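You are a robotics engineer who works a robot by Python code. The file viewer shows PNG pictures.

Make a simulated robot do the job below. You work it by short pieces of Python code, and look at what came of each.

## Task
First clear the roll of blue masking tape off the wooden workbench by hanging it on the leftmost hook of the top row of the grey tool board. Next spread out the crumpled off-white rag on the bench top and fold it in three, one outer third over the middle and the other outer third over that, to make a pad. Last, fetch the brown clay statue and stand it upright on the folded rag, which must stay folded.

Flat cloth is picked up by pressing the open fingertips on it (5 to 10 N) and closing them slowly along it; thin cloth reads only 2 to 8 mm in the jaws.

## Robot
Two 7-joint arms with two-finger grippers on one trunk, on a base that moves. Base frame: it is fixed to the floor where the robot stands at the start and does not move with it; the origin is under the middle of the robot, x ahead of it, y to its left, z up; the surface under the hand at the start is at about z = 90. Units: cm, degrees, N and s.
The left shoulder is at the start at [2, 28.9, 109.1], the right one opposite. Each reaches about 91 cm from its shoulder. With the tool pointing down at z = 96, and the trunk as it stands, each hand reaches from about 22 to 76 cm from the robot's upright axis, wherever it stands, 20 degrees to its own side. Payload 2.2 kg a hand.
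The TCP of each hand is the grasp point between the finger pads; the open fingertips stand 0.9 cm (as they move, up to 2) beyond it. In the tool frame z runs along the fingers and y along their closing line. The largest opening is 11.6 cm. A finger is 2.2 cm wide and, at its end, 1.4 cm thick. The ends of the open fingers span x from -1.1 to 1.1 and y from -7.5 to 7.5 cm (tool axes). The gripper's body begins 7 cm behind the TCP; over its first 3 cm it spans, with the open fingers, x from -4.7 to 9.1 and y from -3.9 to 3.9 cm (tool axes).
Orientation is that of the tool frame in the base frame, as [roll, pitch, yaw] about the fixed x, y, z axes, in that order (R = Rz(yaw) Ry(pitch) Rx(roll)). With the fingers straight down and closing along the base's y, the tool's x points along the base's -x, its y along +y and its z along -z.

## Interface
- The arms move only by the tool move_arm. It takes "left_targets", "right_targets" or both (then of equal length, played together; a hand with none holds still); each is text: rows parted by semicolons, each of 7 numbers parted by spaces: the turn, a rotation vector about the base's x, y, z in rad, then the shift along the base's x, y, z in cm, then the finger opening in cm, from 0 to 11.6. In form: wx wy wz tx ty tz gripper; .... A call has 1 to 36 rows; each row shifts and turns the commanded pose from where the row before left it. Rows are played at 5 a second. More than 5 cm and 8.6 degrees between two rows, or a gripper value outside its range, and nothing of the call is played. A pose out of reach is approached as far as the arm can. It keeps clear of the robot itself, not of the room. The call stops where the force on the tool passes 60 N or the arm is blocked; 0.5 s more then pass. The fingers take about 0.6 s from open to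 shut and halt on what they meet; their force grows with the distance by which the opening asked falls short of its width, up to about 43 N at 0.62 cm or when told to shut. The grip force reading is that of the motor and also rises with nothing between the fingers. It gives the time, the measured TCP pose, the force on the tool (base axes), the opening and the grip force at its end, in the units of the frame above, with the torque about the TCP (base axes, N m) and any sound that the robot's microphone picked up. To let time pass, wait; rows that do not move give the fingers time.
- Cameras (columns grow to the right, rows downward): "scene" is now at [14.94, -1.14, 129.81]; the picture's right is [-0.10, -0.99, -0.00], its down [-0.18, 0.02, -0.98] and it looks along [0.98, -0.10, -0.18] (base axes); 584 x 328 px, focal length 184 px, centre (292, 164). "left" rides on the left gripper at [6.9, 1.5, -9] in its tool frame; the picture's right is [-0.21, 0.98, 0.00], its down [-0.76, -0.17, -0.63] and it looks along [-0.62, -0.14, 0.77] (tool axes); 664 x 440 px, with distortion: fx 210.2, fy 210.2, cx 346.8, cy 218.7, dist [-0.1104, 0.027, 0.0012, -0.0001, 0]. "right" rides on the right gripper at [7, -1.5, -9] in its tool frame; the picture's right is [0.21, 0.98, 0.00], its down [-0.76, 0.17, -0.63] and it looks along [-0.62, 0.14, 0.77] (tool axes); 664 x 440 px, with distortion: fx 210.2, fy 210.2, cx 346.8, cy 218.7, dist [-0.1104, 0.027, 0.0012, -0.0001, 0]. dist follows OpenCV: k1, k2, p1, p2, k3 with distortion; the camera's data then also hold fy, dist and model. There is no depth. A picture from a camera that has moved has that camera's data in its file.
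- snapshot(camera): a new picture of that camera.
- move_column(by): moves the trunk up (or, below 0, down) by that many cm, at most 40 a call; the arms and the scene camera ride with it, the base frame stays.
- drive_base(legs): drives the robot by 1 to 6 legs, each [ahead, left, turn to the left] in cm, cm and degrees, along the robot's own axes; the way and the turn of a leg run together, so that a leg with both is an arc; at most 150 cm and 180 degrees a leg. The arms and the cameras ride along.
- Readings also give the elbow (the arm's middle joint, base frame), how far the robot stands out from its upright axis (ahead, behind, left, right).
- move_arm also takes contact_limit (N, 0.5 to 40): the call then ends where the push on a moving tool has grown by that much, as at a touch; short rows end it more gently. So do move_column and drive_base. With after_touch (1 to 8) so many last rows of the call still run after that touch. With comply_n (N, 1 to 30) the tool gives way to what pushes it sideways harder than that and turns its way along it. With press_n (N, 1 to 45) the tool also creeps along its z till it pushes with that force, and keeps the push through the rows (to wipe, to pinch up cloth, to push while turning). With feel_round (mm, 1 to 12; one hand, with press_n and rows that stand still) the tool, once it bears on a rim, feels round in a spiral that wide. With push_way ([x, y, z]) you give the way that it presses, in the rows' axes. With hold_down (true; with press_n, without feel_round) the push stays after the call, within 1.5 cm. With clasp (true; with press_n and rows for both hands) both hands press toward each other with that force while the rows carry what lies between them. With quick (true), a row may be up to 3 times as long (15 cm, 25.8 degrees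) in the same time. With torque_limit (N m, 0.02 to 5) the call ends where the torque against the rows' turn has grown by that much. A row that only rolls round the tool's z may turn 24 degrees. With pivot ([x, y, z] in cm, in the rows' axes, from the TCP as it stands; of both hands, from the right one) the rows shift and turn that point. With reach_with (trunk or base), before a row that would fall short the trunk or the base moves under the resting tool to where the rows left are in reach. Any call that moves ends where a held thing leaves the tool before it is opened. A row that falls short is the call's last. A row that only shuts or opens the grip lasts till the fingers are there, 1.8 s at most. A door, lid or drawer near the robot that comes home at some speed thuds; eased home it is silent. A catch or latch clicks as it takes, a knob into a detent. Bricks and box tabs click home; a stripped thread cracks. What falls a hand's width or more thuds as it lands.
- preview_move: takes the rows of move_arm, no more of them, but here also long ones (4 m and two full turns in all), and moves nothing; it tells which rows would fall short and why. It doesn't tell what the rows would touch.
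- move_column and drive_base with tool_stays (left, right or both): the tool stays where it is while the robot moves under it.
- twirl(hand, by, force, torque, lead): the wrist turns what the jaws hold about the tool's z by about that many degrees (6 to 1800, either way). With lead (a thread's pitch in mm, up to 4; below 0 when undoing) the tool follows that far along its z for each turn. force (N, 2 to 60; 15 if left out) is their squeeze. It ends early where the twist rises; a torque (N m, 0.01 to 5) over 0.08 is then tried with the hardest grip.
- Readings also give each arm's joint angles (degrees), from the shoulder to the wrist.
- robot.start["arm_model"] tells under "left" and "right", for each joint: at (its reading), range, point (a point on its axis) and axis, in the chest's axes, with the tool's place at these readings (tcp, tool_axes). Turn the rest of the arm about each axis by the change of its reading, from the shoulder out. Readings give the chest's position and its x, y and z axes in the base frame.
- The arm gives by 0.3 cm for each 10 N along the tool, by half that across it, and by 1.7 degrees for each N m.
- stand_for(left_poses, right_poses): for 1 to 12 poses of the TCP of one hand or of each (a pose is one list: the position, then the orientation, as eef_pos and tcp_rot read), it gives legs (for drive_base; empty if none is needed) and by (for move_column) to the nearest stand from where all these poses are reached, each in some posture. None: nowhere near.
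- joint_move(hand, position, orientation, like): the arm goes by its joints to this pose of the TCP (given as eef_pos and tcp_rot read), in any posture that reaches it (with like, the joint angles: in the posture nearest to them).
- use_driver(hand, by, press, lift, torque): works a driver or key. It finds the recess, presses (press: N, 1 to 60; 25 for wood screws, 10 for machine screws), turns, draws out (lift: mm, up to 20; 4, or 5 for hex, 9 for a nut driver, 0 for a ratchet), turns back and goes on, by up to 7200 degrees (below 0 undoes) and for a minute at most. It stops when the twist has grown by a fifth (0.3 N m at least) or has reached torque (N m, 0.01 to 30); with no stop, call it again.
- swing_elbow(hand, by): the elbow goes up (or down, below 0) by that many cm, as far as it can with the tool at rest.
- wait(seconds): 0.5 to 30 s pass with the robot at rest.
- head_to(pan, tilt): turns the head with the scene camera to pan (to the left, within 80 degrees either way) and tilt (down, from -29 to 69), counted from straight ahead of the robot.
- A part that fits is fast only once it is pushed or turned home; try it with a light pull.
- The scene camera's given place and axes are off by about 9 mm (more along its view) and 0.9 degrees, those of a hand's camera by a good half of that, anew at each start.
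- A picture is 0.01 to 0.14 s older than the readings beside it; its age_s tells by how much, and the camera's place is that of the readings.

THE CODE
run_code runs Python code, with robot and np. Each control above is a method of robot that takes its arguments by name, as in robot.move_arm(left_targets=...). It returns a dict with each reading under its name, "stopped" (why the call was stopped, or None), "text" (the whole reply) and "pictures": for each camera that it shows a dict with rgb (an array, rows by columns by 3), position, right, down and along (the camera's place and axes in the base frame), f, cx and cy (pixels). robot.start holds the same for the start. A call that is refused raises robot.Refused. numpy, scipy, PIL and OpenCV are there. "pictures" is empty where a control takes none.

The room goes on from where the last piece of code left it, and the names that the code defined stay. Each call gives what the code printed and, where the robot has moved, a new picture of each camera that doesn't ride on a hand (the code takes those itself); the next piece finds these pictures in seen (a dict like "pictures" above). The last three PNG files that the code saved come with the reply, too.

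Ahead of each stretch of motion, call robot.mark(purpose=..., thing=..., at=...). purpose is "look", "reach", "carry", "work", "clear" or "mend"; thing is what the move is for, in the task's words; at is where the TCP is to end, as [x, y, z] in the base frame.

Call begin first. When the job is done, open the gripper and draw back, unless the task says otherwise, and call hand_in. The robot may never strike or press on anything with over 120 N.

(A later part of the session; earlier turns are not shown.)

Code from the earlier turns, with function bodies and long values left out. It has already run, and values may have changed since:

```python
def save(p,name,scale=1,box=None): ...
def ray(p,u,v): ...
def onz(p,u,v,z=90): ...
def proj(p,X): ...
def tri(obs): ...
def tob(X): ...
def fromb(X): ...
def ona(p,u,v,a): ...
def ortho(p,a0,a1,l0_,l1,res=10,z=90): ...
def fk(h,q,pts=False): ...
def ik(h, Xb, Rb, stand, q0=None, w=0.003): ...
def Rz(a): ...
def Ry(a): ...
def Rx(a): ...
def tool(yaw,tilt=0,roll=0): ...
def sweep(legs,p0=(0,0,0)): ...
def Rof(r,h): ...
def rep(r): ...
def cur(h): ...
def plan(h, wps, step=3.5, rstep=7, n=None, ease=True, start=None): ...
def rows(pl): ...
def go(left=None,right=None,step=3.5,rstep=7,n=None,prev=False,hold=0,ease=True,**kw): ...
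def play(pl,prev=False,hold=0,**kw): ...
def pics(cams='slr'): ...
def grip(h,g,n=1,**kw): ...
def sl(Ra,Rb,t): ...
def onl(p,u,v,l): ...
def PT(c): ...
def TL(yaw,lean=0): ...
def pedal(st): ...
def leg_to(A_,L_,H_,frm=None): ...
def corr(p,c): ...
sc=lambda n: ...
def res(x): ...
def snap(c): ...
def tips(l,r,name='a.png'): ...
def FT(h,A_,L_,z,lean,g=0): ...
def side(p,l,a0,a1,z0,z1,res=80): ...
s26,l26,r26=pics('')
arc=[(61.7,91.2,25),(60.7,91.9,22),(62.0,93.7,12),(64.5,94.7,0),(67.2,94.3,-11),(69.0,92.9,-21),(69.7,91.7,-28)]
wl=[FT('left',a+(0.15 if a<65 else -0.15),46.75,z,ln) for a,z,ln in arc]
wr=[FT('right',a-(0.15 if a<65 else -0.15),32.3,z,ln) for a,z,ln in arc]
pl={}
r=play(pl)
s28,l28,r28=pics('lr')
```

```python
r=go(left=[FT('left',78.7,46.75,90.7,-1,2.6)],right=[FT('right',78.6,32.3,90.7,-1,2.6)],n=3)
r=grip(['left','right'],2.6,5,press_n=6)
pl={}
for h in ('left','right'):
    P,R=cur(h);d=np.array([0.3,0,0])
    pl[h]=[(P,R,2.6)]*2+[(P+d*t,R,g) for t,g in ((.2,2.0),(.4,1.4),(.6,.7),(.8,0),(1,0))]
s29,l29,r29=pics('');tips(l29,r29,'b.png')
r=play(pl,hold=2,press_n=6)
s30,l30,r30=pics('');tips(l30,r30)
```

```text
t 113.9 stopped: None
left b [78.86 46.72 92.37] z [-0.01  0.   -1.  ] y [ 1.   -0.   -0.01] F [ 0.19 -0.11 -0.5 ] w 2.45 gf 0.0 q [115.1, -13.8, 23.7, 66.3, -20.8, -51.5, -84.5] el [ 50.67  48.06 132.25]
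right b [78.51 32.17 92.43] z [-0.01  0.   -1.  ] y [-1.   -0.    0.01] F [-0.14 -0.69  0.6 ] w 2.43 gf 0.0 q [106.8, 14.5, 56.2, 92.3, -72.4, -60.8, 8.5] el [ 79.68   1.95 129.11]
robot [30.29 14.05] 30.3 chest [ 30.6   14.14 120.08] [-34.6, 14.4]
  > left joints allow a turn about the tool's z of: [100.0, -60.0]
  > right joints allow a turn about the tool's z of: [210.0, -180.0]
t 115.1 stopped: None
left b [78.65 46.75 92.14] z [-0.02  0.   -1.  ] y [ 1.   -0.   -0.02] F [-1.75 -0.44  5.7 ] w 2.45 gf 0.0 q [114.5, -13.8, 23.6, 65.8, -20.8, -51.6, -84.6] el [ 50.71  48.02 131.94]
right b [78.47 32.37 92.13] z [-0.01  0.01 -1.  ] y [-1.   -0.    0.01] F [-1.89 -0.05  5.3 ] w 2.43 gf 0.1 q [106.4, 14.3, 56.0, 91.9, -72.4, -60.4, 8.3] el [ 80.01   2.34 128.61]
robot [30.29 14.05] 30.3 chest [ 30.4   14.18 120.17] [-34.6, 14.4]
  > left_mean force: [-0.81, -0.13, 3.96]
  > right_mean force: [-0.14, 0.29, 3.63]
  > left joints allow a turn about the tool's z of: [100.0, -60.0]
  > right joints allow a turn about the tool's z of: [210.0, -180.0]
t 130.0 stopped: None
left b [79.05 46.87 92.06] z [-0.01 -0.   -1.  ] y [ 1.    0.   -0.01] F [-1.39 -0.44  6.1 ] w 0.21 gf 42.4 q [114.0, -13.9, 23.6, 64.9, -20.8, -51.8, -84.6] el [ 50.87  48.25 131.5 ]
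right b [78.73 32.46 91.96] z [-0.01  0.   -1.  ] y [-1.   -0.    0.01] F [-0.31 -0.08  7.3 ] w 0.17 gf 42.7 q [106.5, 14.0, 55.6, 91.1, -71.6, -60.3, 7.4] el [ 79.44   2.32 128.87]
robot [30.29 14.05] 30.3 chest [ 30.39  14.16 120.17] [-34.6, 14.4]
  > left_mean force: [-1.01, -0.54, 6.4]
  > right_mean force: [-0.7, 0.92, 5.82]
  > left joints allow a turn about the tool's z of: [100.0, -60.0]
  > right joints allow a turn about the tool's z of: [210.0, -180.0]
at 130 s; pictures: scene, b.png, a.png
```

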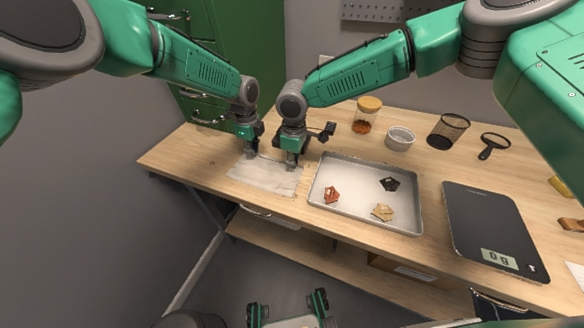

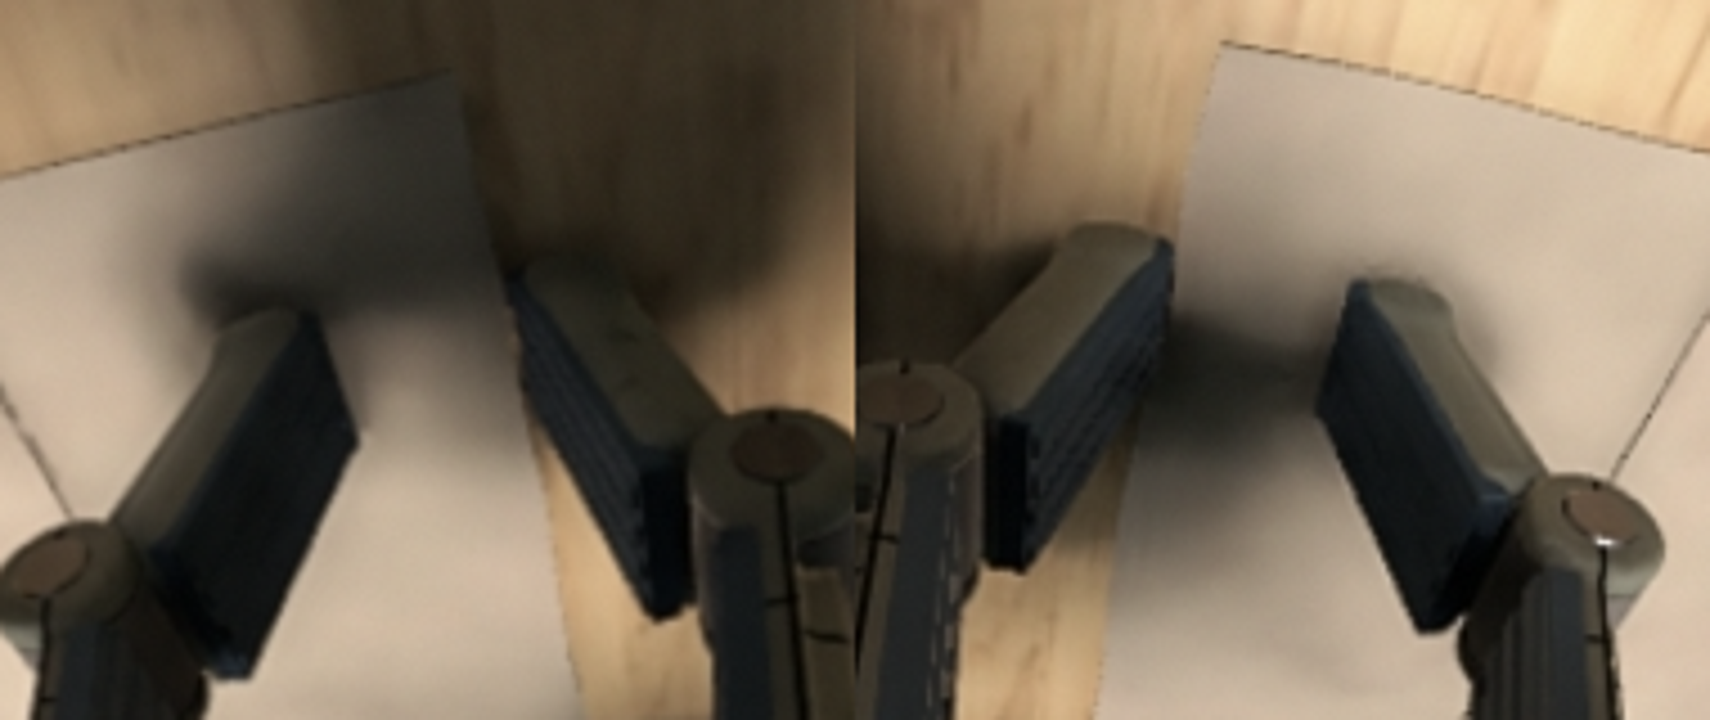

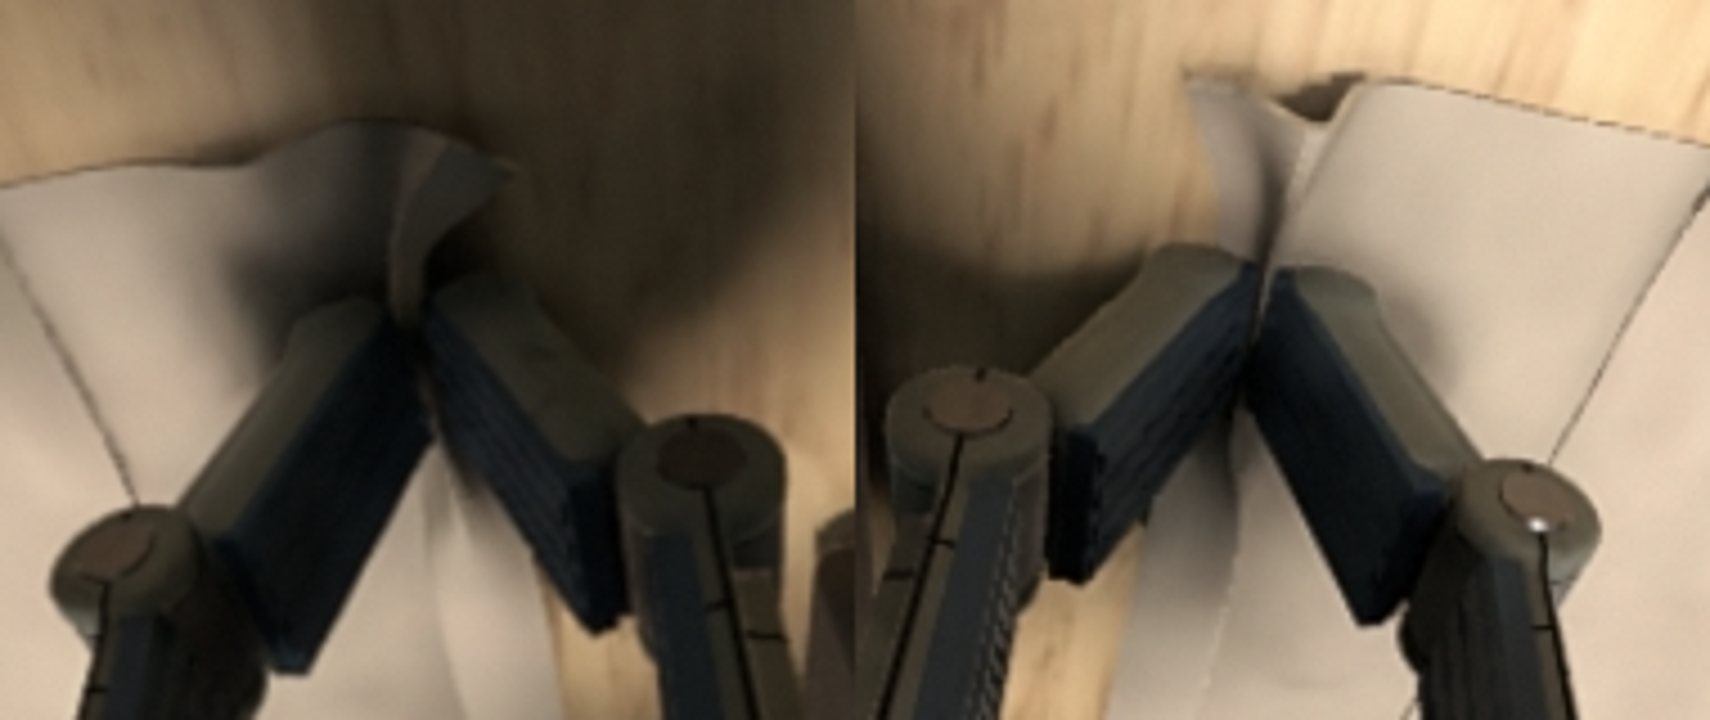

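```python
save(np.hstack([ortho(p,60,86,24,54,res=20,z=90.5) for p in (s30,l30,r30)]),'a.png')
save((255*(np.hstack([l30['rgb'][135:235,295:395],r30['rgb'][125:225,295:395]])/255)**.6).astype(np.uint8),'b.png',8)
```

```text
at 130 s; pictures: a.png, b.png
```

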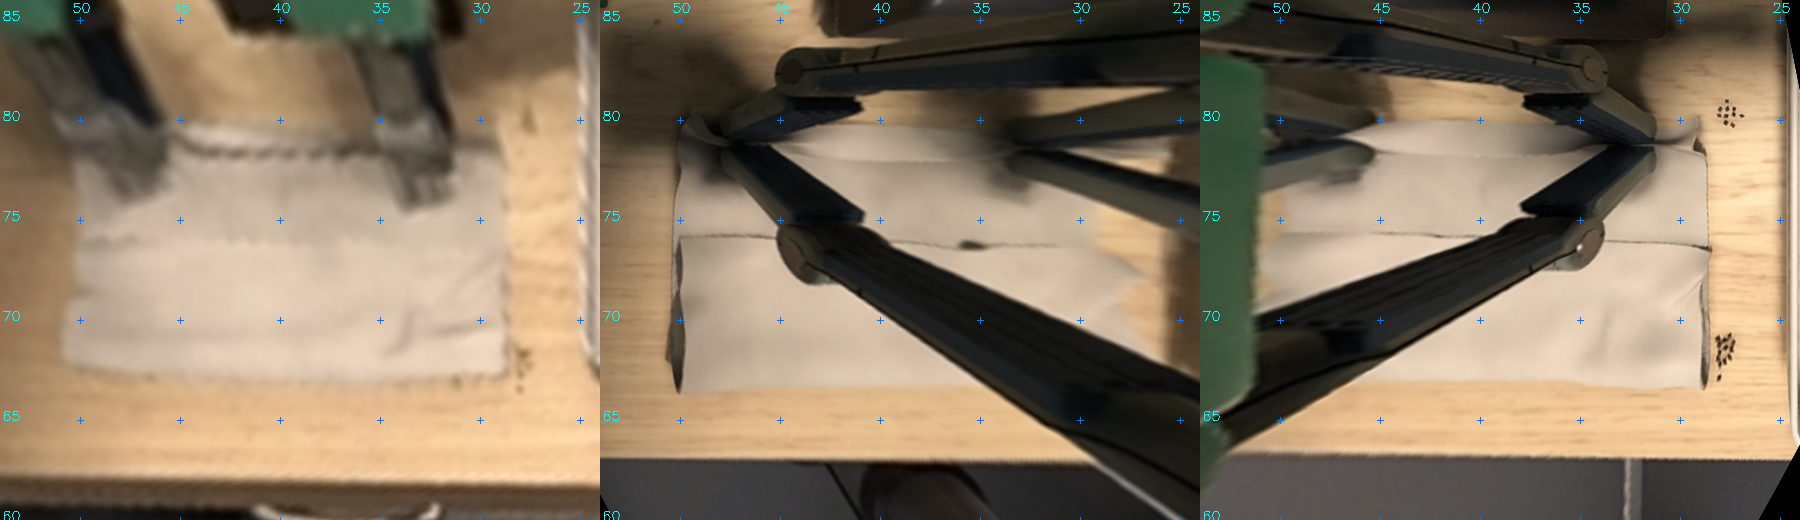

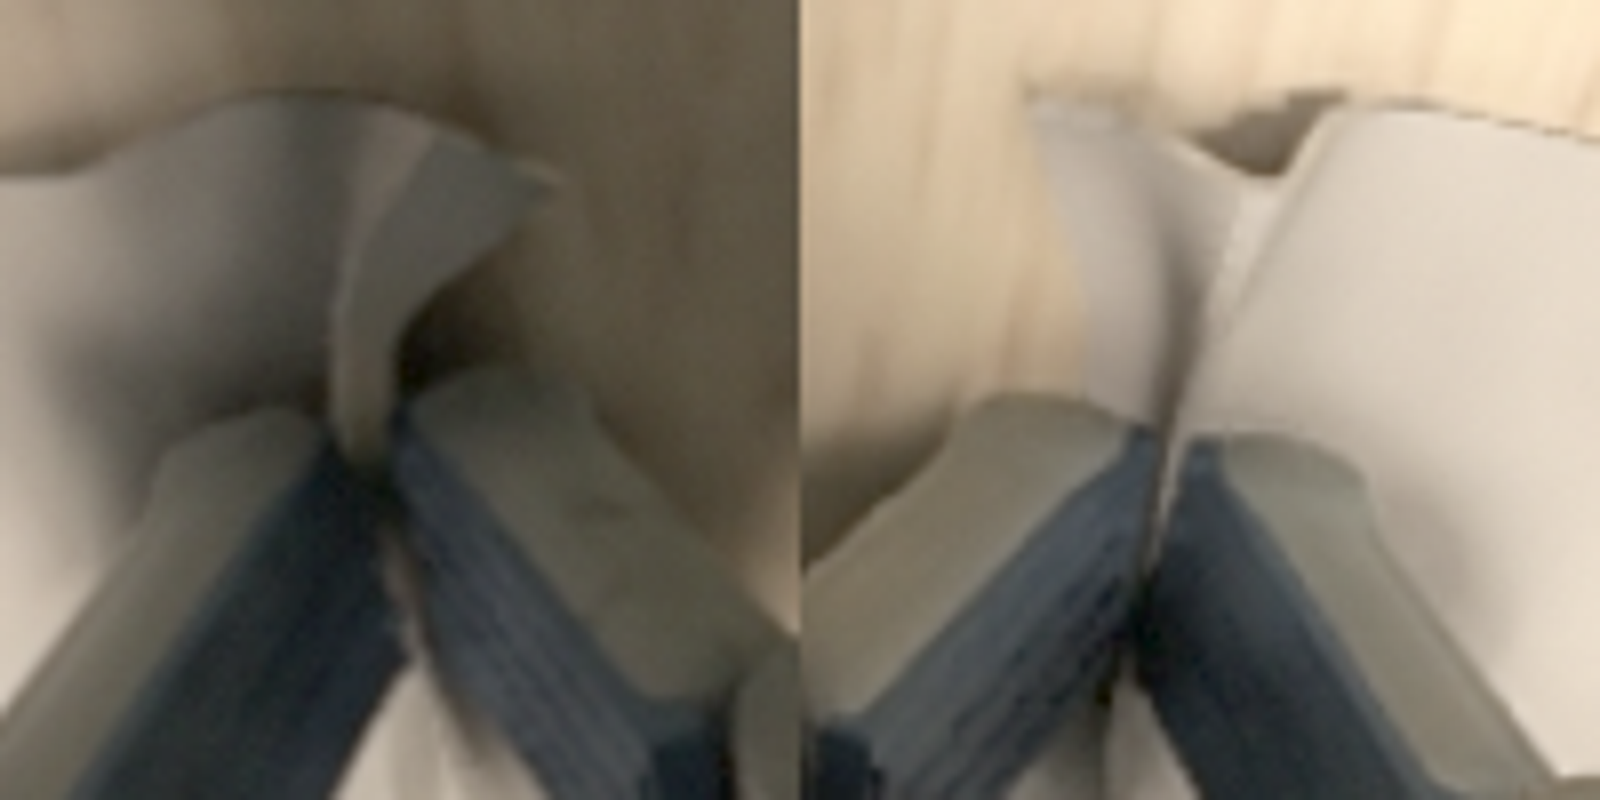

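```python
arc=[(3.9,92.4,0),(2.2,94.0,7),(0,94.5,15),(-2.3,94.1,23),(-3.7,92.9,30),(-4.2,91.9,34)]
wl=[FT('left',74.4+a,46.85,z,ln) for a,z,ln in arc]
wr=[FT('right',74.0+a,32.45,z,ln) for a,z,ln in arc]
robot.mark(purpose='work',thing='far third of the rag',at=list(fromb(wr[-1][0])))
r=go(left=wl,right=wr,step=1.0,rstep=4,prev=True)
if 'every row' in r['text']:
    r=go(left=wl,right=wr,step=1.0,rstep=4)
    s31,l31,r31=pics('lr')
    save(np.hstack([ortho(p,60,86,24,54,res=20,z=90.5) for p in (s31,l31,r31)]),'a.png')
```

```text
every row is in reach
t 134.6 stopped: None
left b [69.26 46.79 93.  ] z [ 0.56  0.   -0.83] y [ 0.83 -0.    0.56] F [ 0.58 -0.69 -0.4 ] w 0.15 gf 42.9 q [134.3, -17.7, 13.1, 117.5, -19.3, 20.8, -77.8] el [ 46.12  43.5  141.96]
right b [68.91 32.22 92.99] z [ 0.56 -0.   -0.83] y [-0.83 -0.   -0.56] F [-0.22  0.33  0.6 ] w 0.17 gf 42.9 q [120.6, -11.0, 47.6, 112.2, -97.2, -64.5, 59.3] el [ 68.82  13.98 136.39]
robot [30.29 14.05] 30.3 chest [ 30.45  14.41 120.18] [-34.6, 14.4]
  > left joints allow a turn about the tool's z of: [0.0, -360.0]
  > right joints allow a turn about the tool's z of: [130.0, -230.0]
at 135 s; pictures: scene, l.png, r.png, a.png
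```

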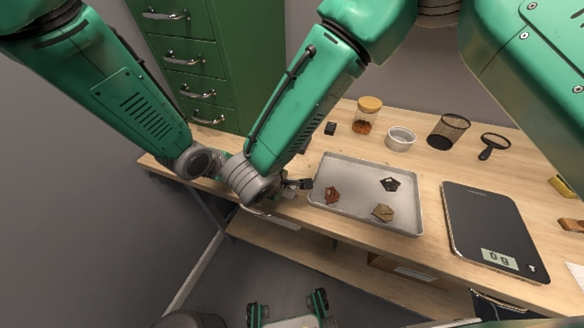

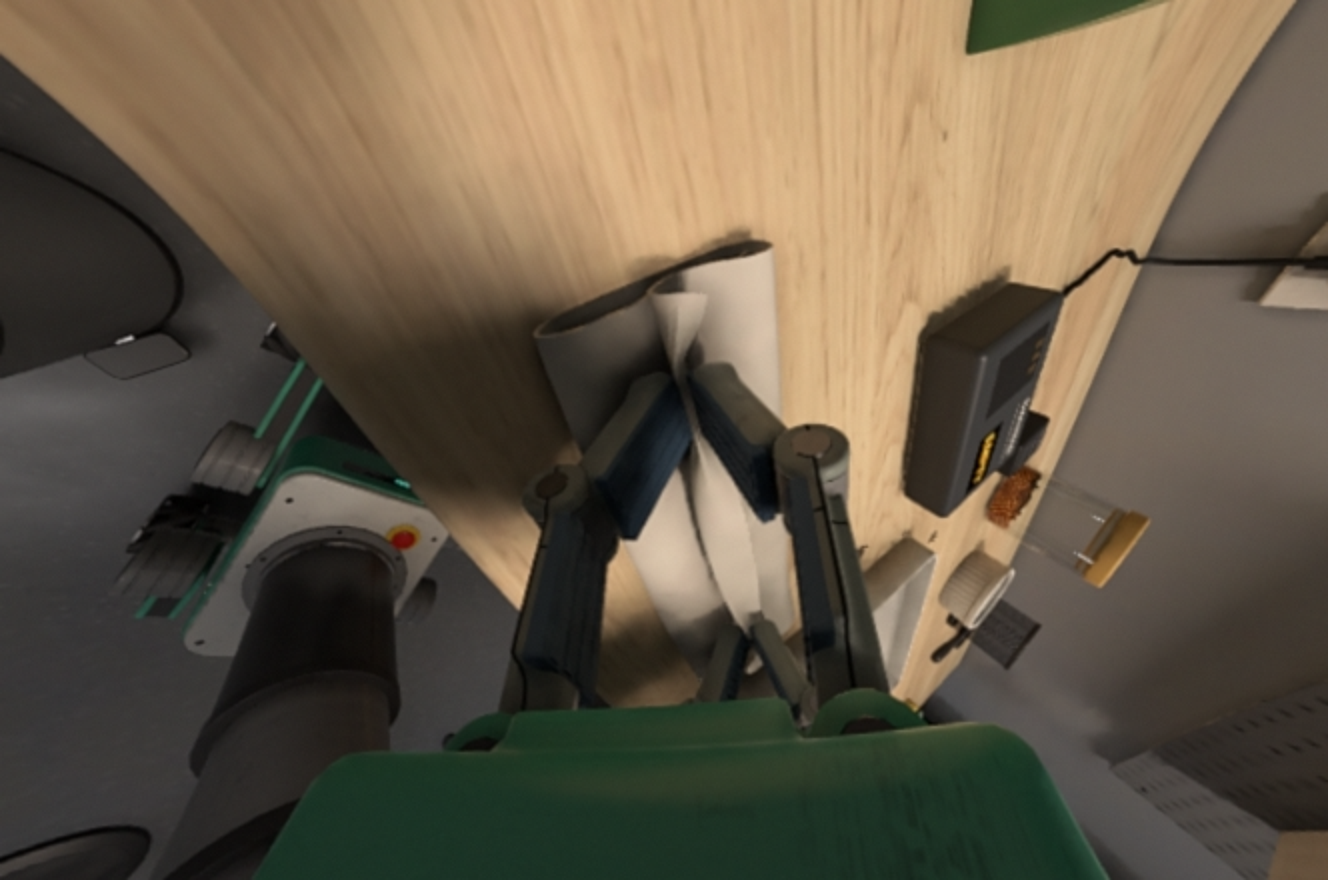

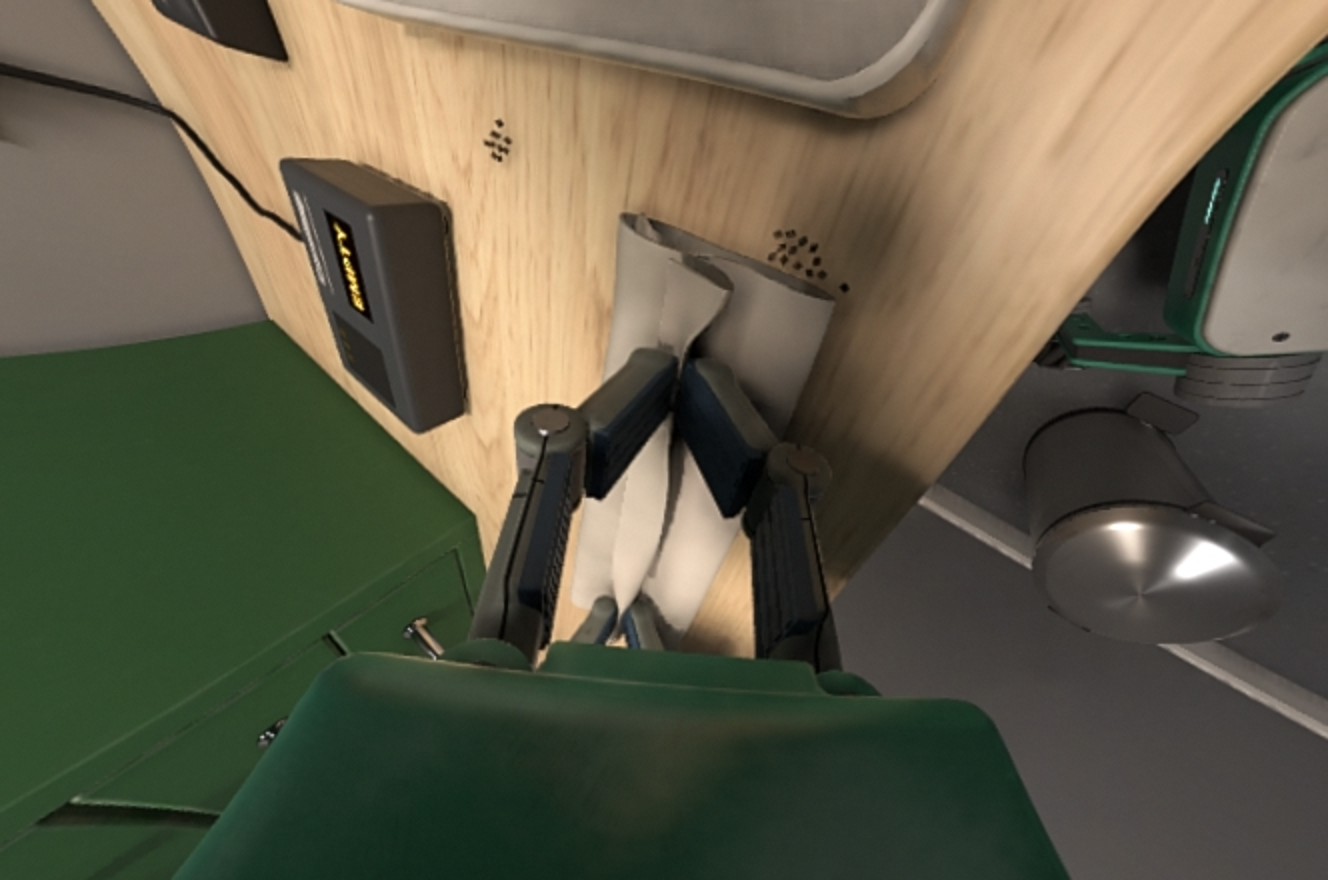

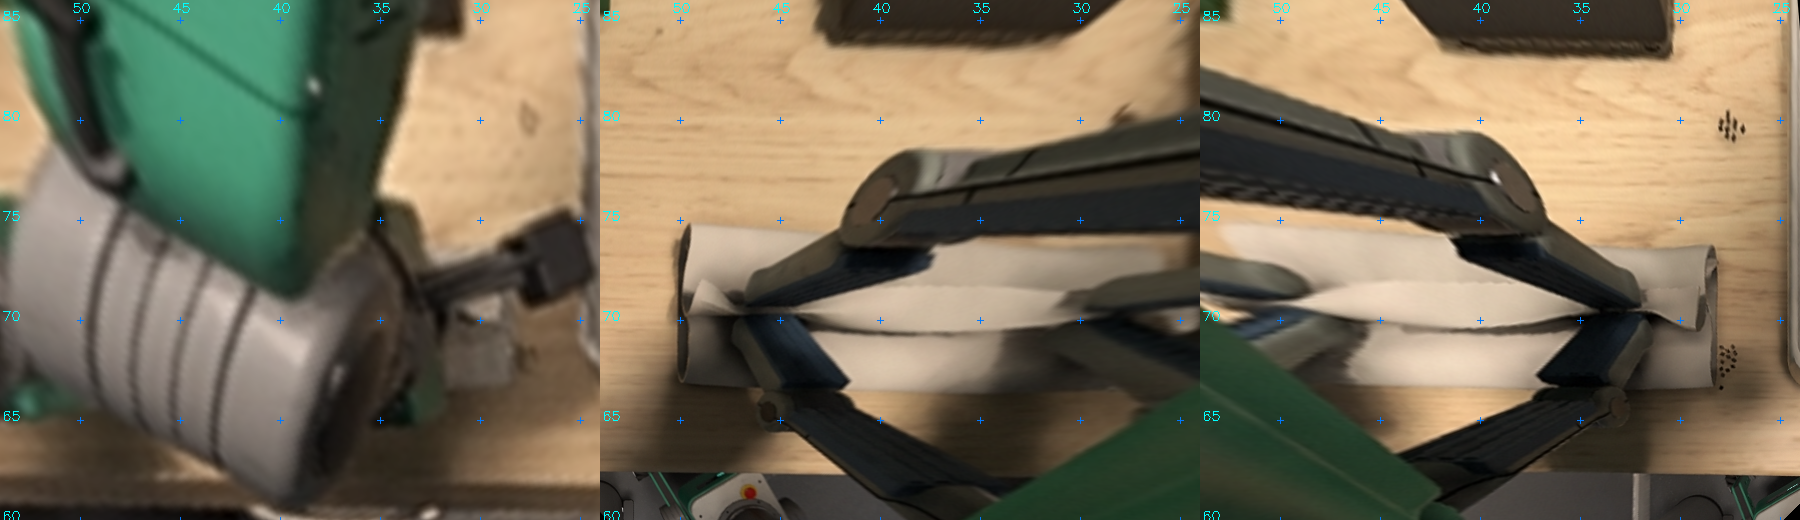

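```python
pl={}
for h,L_,a in (('left',46.85,70.2),('right',32.3,69.85)):
    P,R=cur(h)
    pl[h]=[(P,R,0),FT(h,a,L_,91.75,34,0),FT(h,a+.1,L_,91.9,33,1.6),FT(h,a+.3,L_,92.3,31,3.2),FT(h,a+.6,L_,92.7,28,4.6),FT(h,a+.8,L_,92.8,24,4.6),FT(h,a+.9,L_,92.8,20,4.6)]
r=play(pl,hold=2)
s32,l32,r32=pics('lr')
save(np.hstack([side(l32,50.0,65,77,88,96,70),side(r32,28.8,65,77,88,96,70)]),'a.png')
```

```text
t 139.1 stopped: None
left b [70.41 46.76 94.36] z [ 0.35 -0.   -0.94] y [ 0.94 -0.    0.35] F [0.22 0.39 0.5 ] w 4.46 gf 0.1 q [134.2, -11.7, 19.0, 107.3, -21.3, -6.4, -79.2] el [ 45.23  46.65 143.03]
right b [70.28 32.44 94.45] z [ 0.34  0.   -0.94] y [-0.94  0.01 -0.34] F [0.61 0.53 0.1 ] w 4.44 gf 0.1 q [119.6, -0.6, 50.7, 109.6, -87.8, -58.8, 43.6] el [ 73.07   9.31 136.45]
robot [30.29 14.04] 30.3 chest [ 30.48  14.39 120.18] [-34.6, 14.4]
  > left_mean force: [0.16, 0.32, -0.24]
  > right_mean force: [0.12, 0.12, -0.42]
  > left joints allow a turn about the tool's z of: [140.0, -110.0]
  > right joints allow a turn about the tool's z of: [130.0, -210.0]
at 140 s; pictures: scene, l.png, r.png, a.png
```

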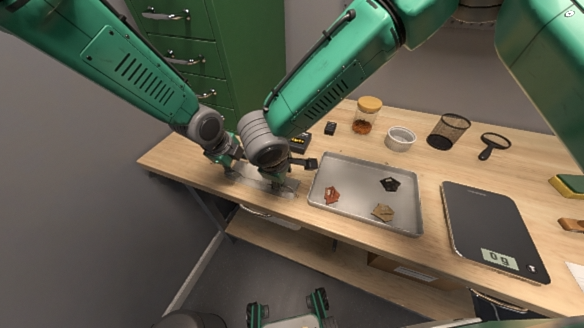

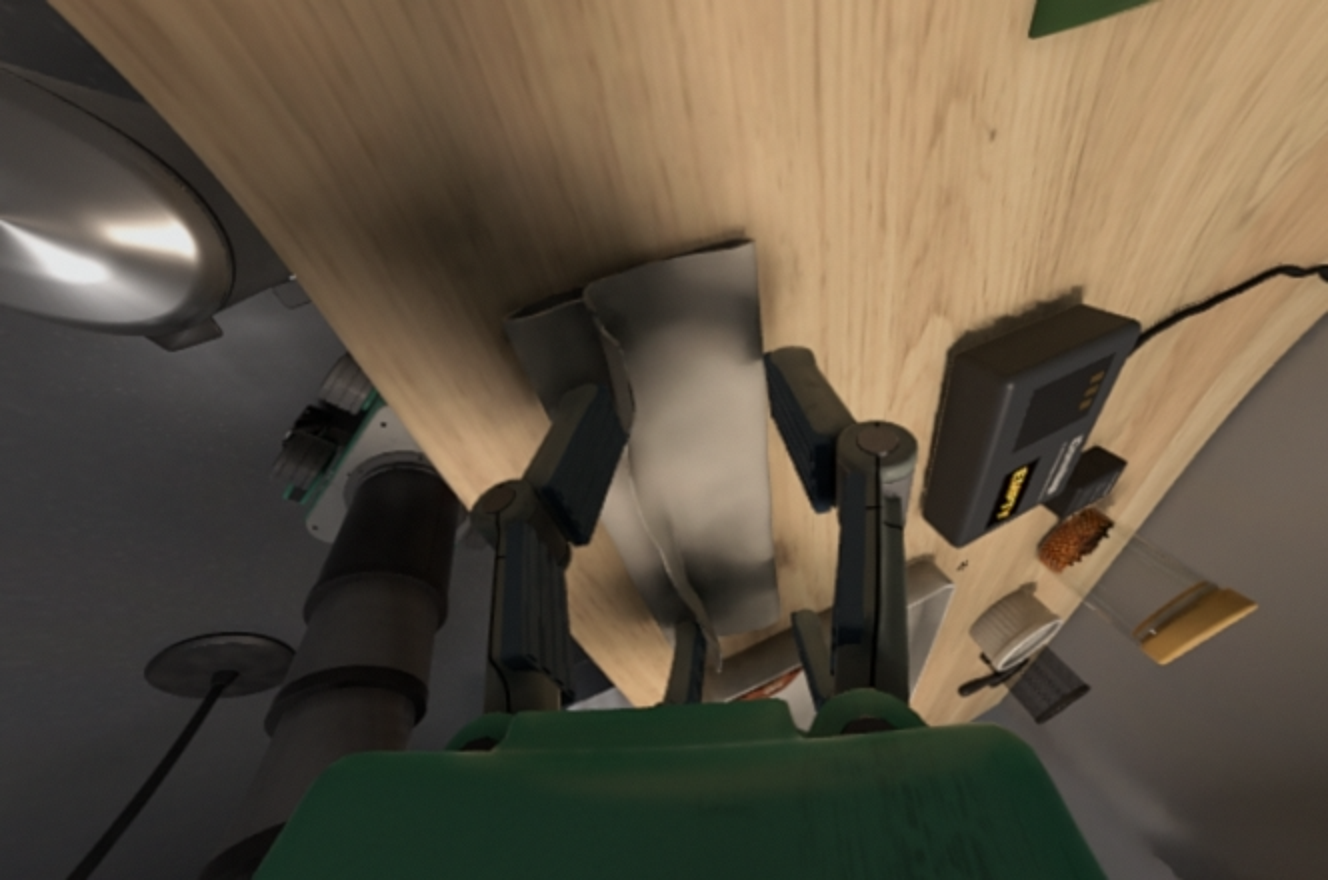

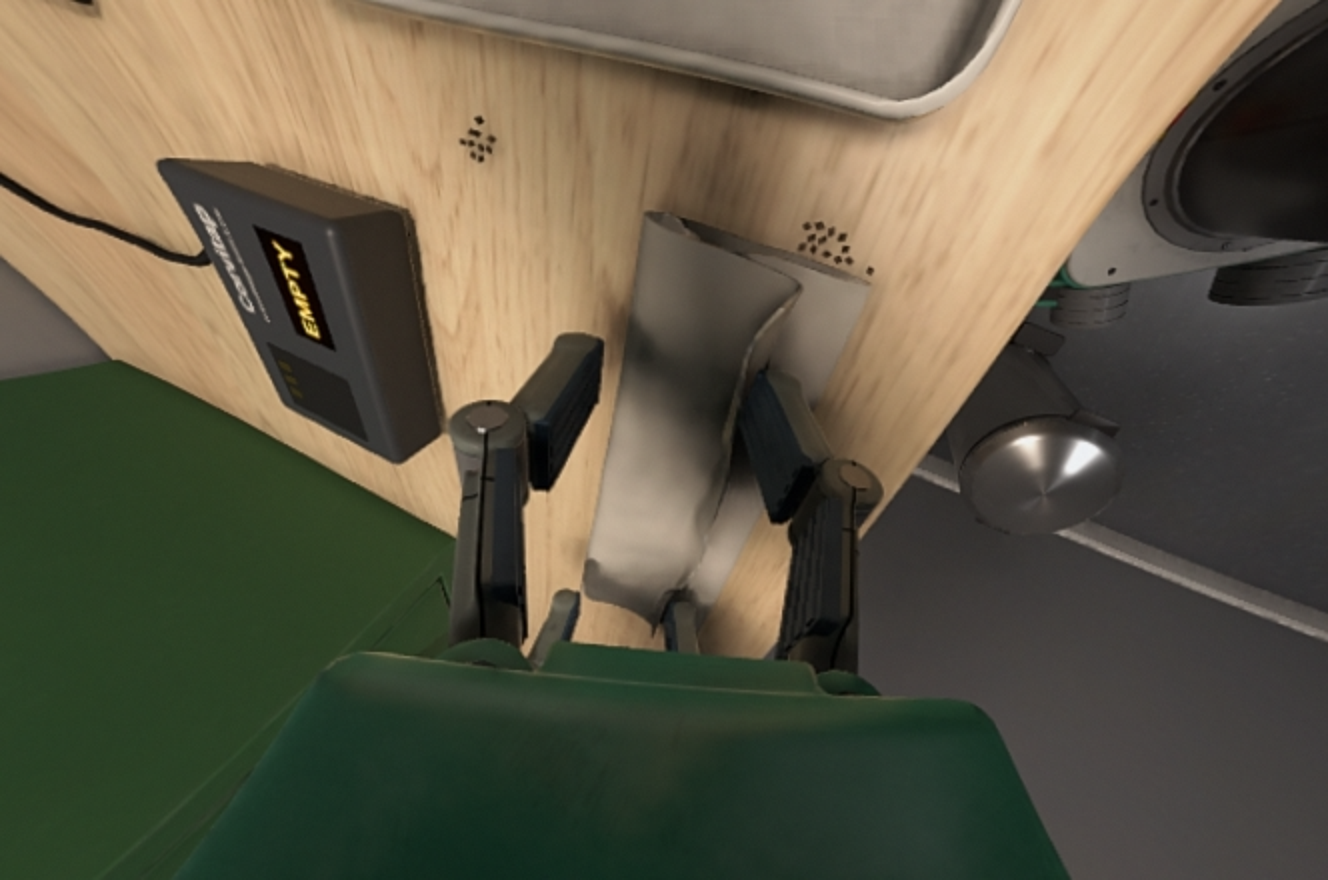

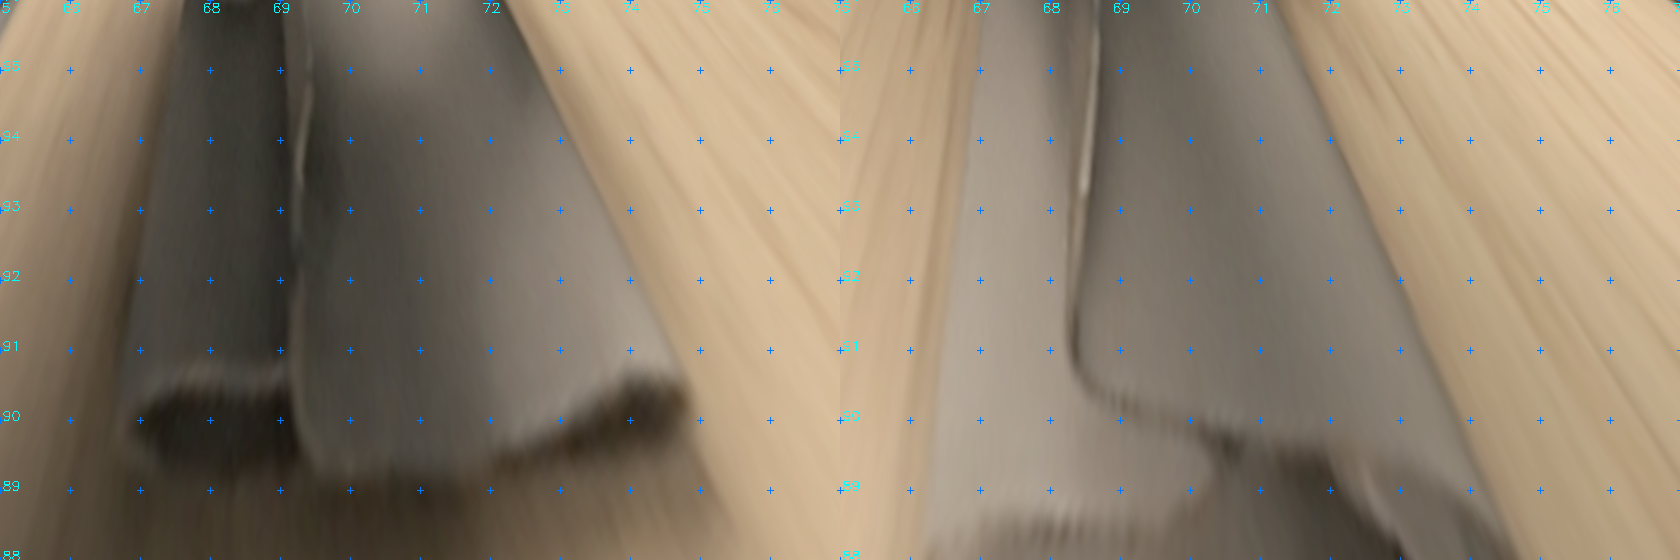

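```python
arc=[(69.3,92.5,15),(67.3,91.6,8),(65.0,91.3,4),(63.3,91.8,3),(61.5,95,2),(61,98,0)]
robot.mark(purpose='clear',thing='folded rag',at=list(fromb([61,32.4,99.7])))
r=go(left=[FT('left',a+.2,46.8,z,ln,4.6) for a,z,ln in arc],right=[FT('right',a-.2,32.4,z,ln,4.6) for a,z,ln in arc],step=1.1,rstep=4,hold=2)
s33,l33,r33=pics('lr')
save(np.hstack([ortho(p,60,86,24,54,res=20,z=91) for p in (s33,l33,r33)]),'a.png')
```

```text
t 143.0 stopped: None
left b [61.18 46.79 99.83] z [-0.    0.01 -1.  ] y [ 1.  0. -0.] F [ 0.53 -0.61 -0.1 ] w 4.46 gf 0.0 q [143.1, -5.0, 23.7, 112.5, -19.9, -33.0, -81.4] el [ 40.44  48.39 147.5 ]
right b [60.74 32.44 99.78] z [ 0. -0. -1.] y [-1. -0. -0.] F [ 0.17 -0.61 -0.5 ] w 4.44 gf 0.1 q [118.4, 5.6, 64.4, 112.4, -69.5, -60.6, 35.1] el [ 74.76   6.22 136.45]
robot [30.29 14.05] 30.3 chest [ 30.45  14.41 120.13] [-34.6, 14.4]
  > left_mean force: [-0.54, -0.02, 0.01]
  > right_mean force: [0.12, 0.11, 0.68]
  > left joints allow a turn about the tool's z of: [130.0, -60.0]
  > right joints allow a turn about the tool's z of: [170.0, -210.0]
at 143 s; pictures: scene, l.png, r.png, a.png
```

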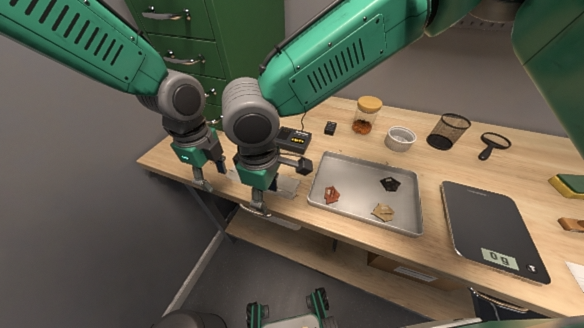

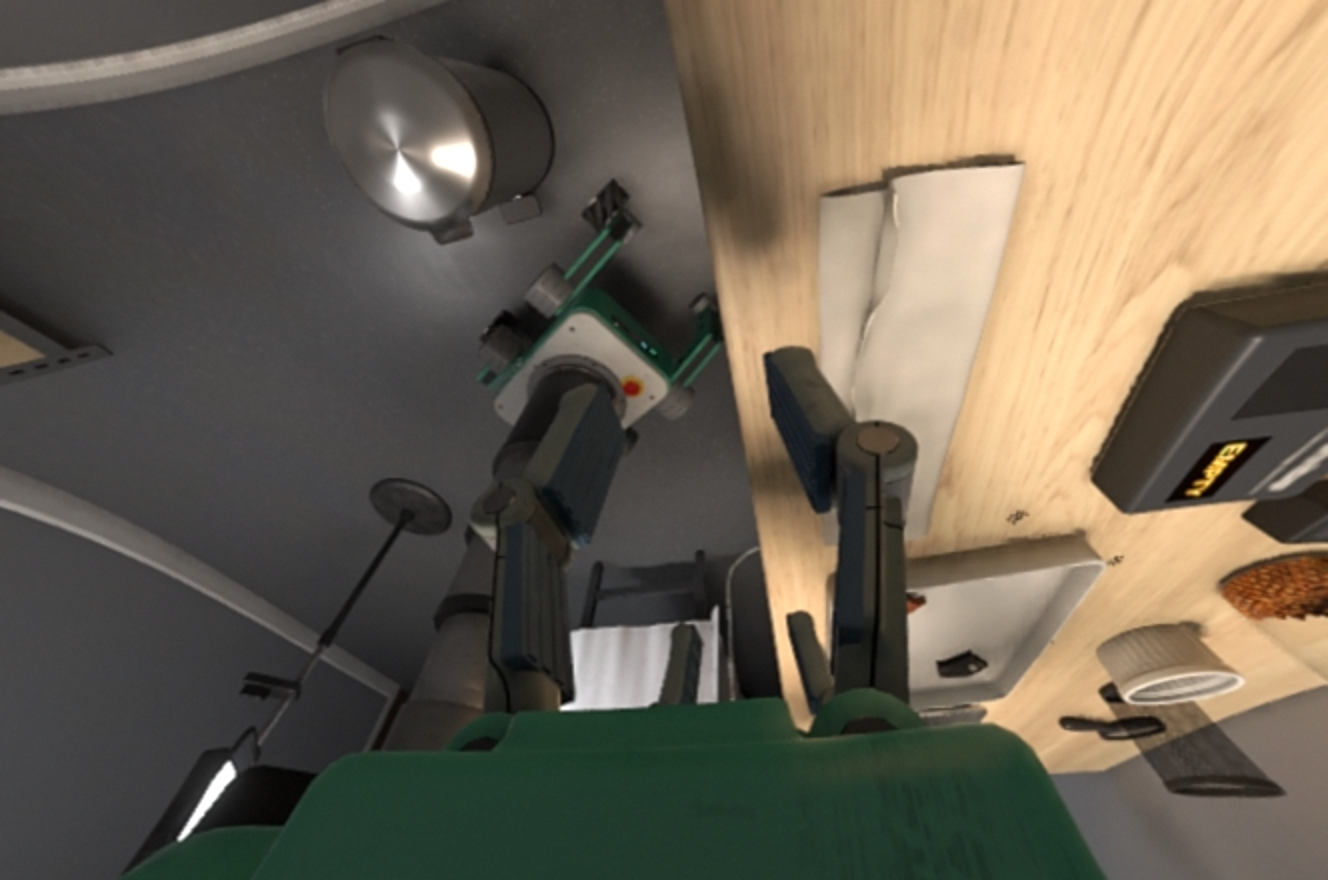

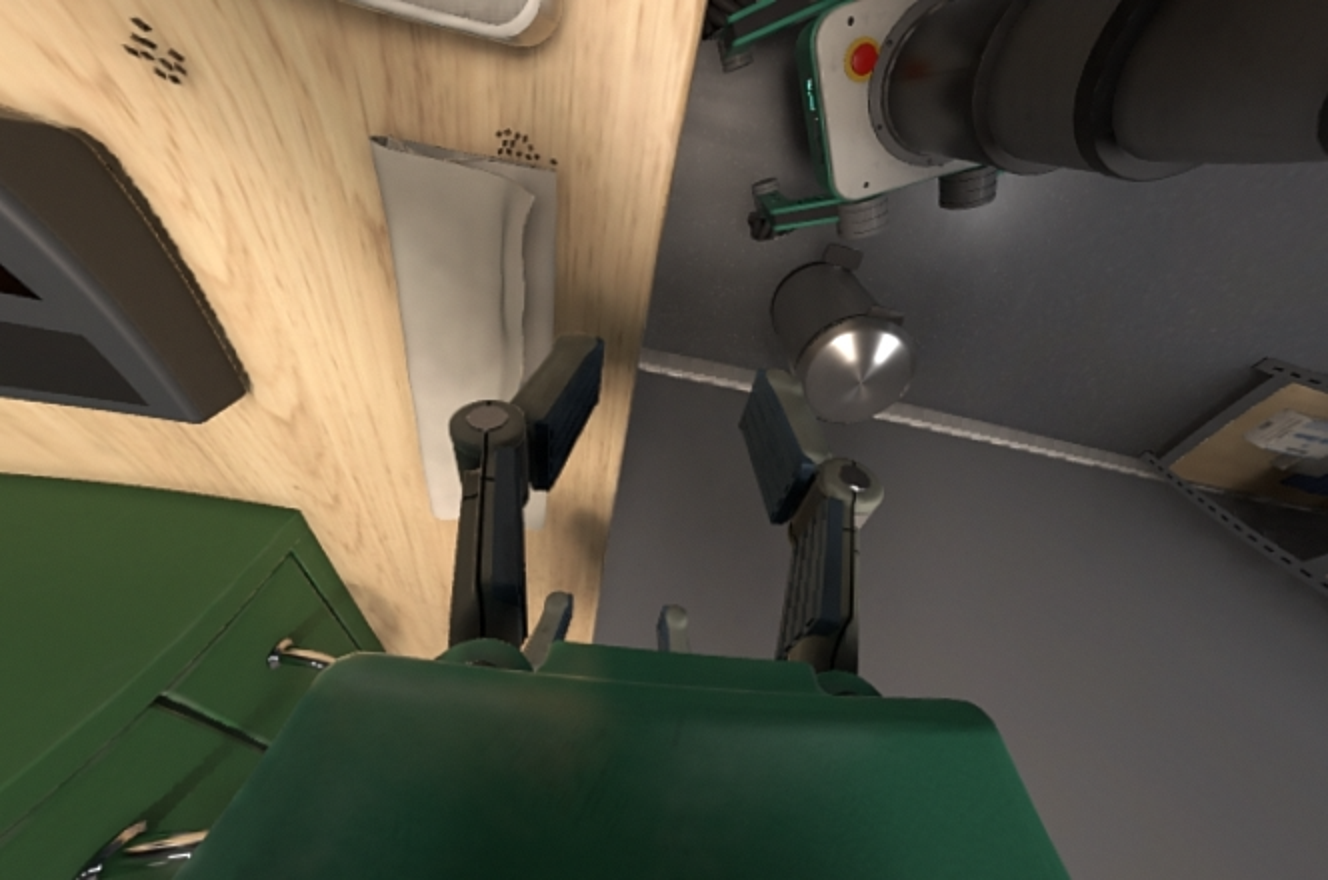

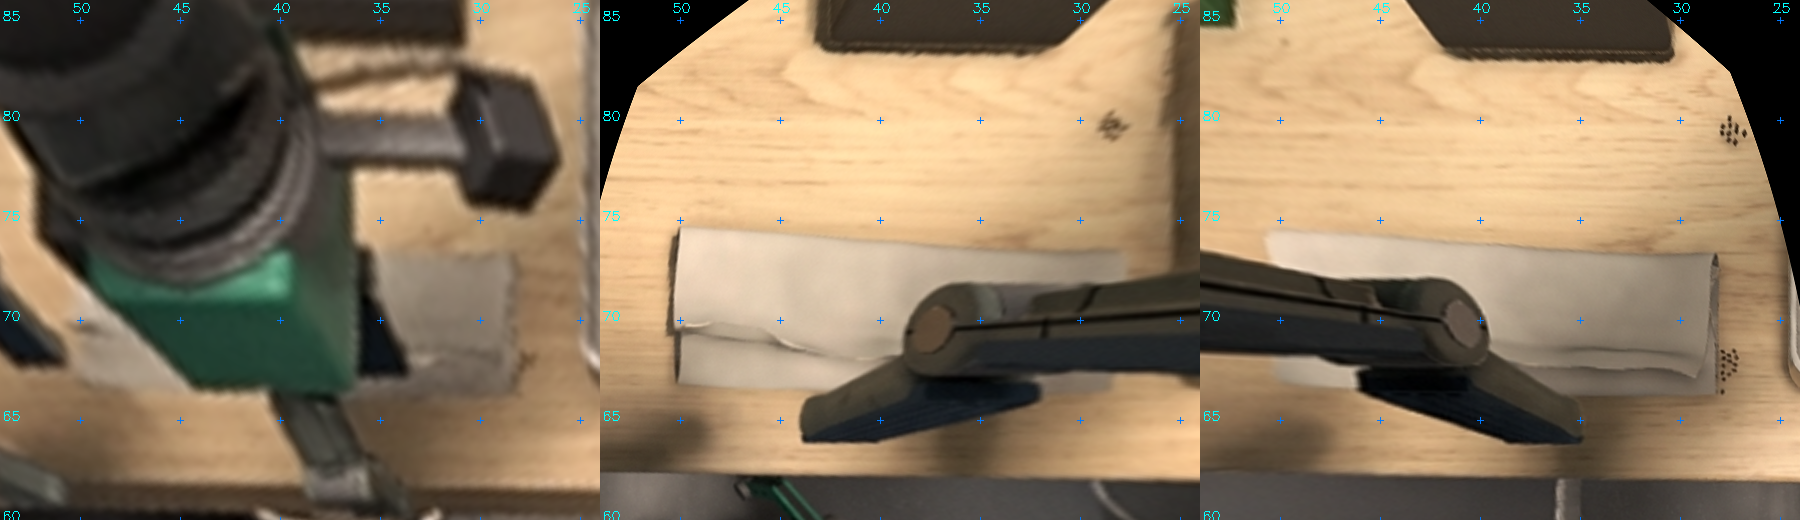

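```python
def enh(a): 
    a=a.astype(float);return np.clip((a-np.percentile(a,3))/(np.percentile(a,99.7)-np.percentile(a,3))*255,0,255).astype(np.uint8)
save(enh(l33['rgb'][65:225,390:530]),'a.png',7)
save(enh(s33['rgb'][155:210,210:310]),'b.png',12)
print(onl(l33,892/2,182/2,50.2),onl(l33,896/2,225/2,50.2),tob(onz(l33,868/2,320/2,91.8)),tob(onz(l33,852/2,400/2,91.5)))
print(onl(r33,535/2,197/2,28.5),onl(r33,512/2,180/2,28.5))
```

```text
[69.6  50.2  90.98] [67.48 50.2  96.86] [68.47 45.07 91.8 ] [67.9  40.78 91.5 ]
[66.04 28.5  94.54] [67.46 28.5  92.57]
at 143 s; pictures: a.png, b.png
```

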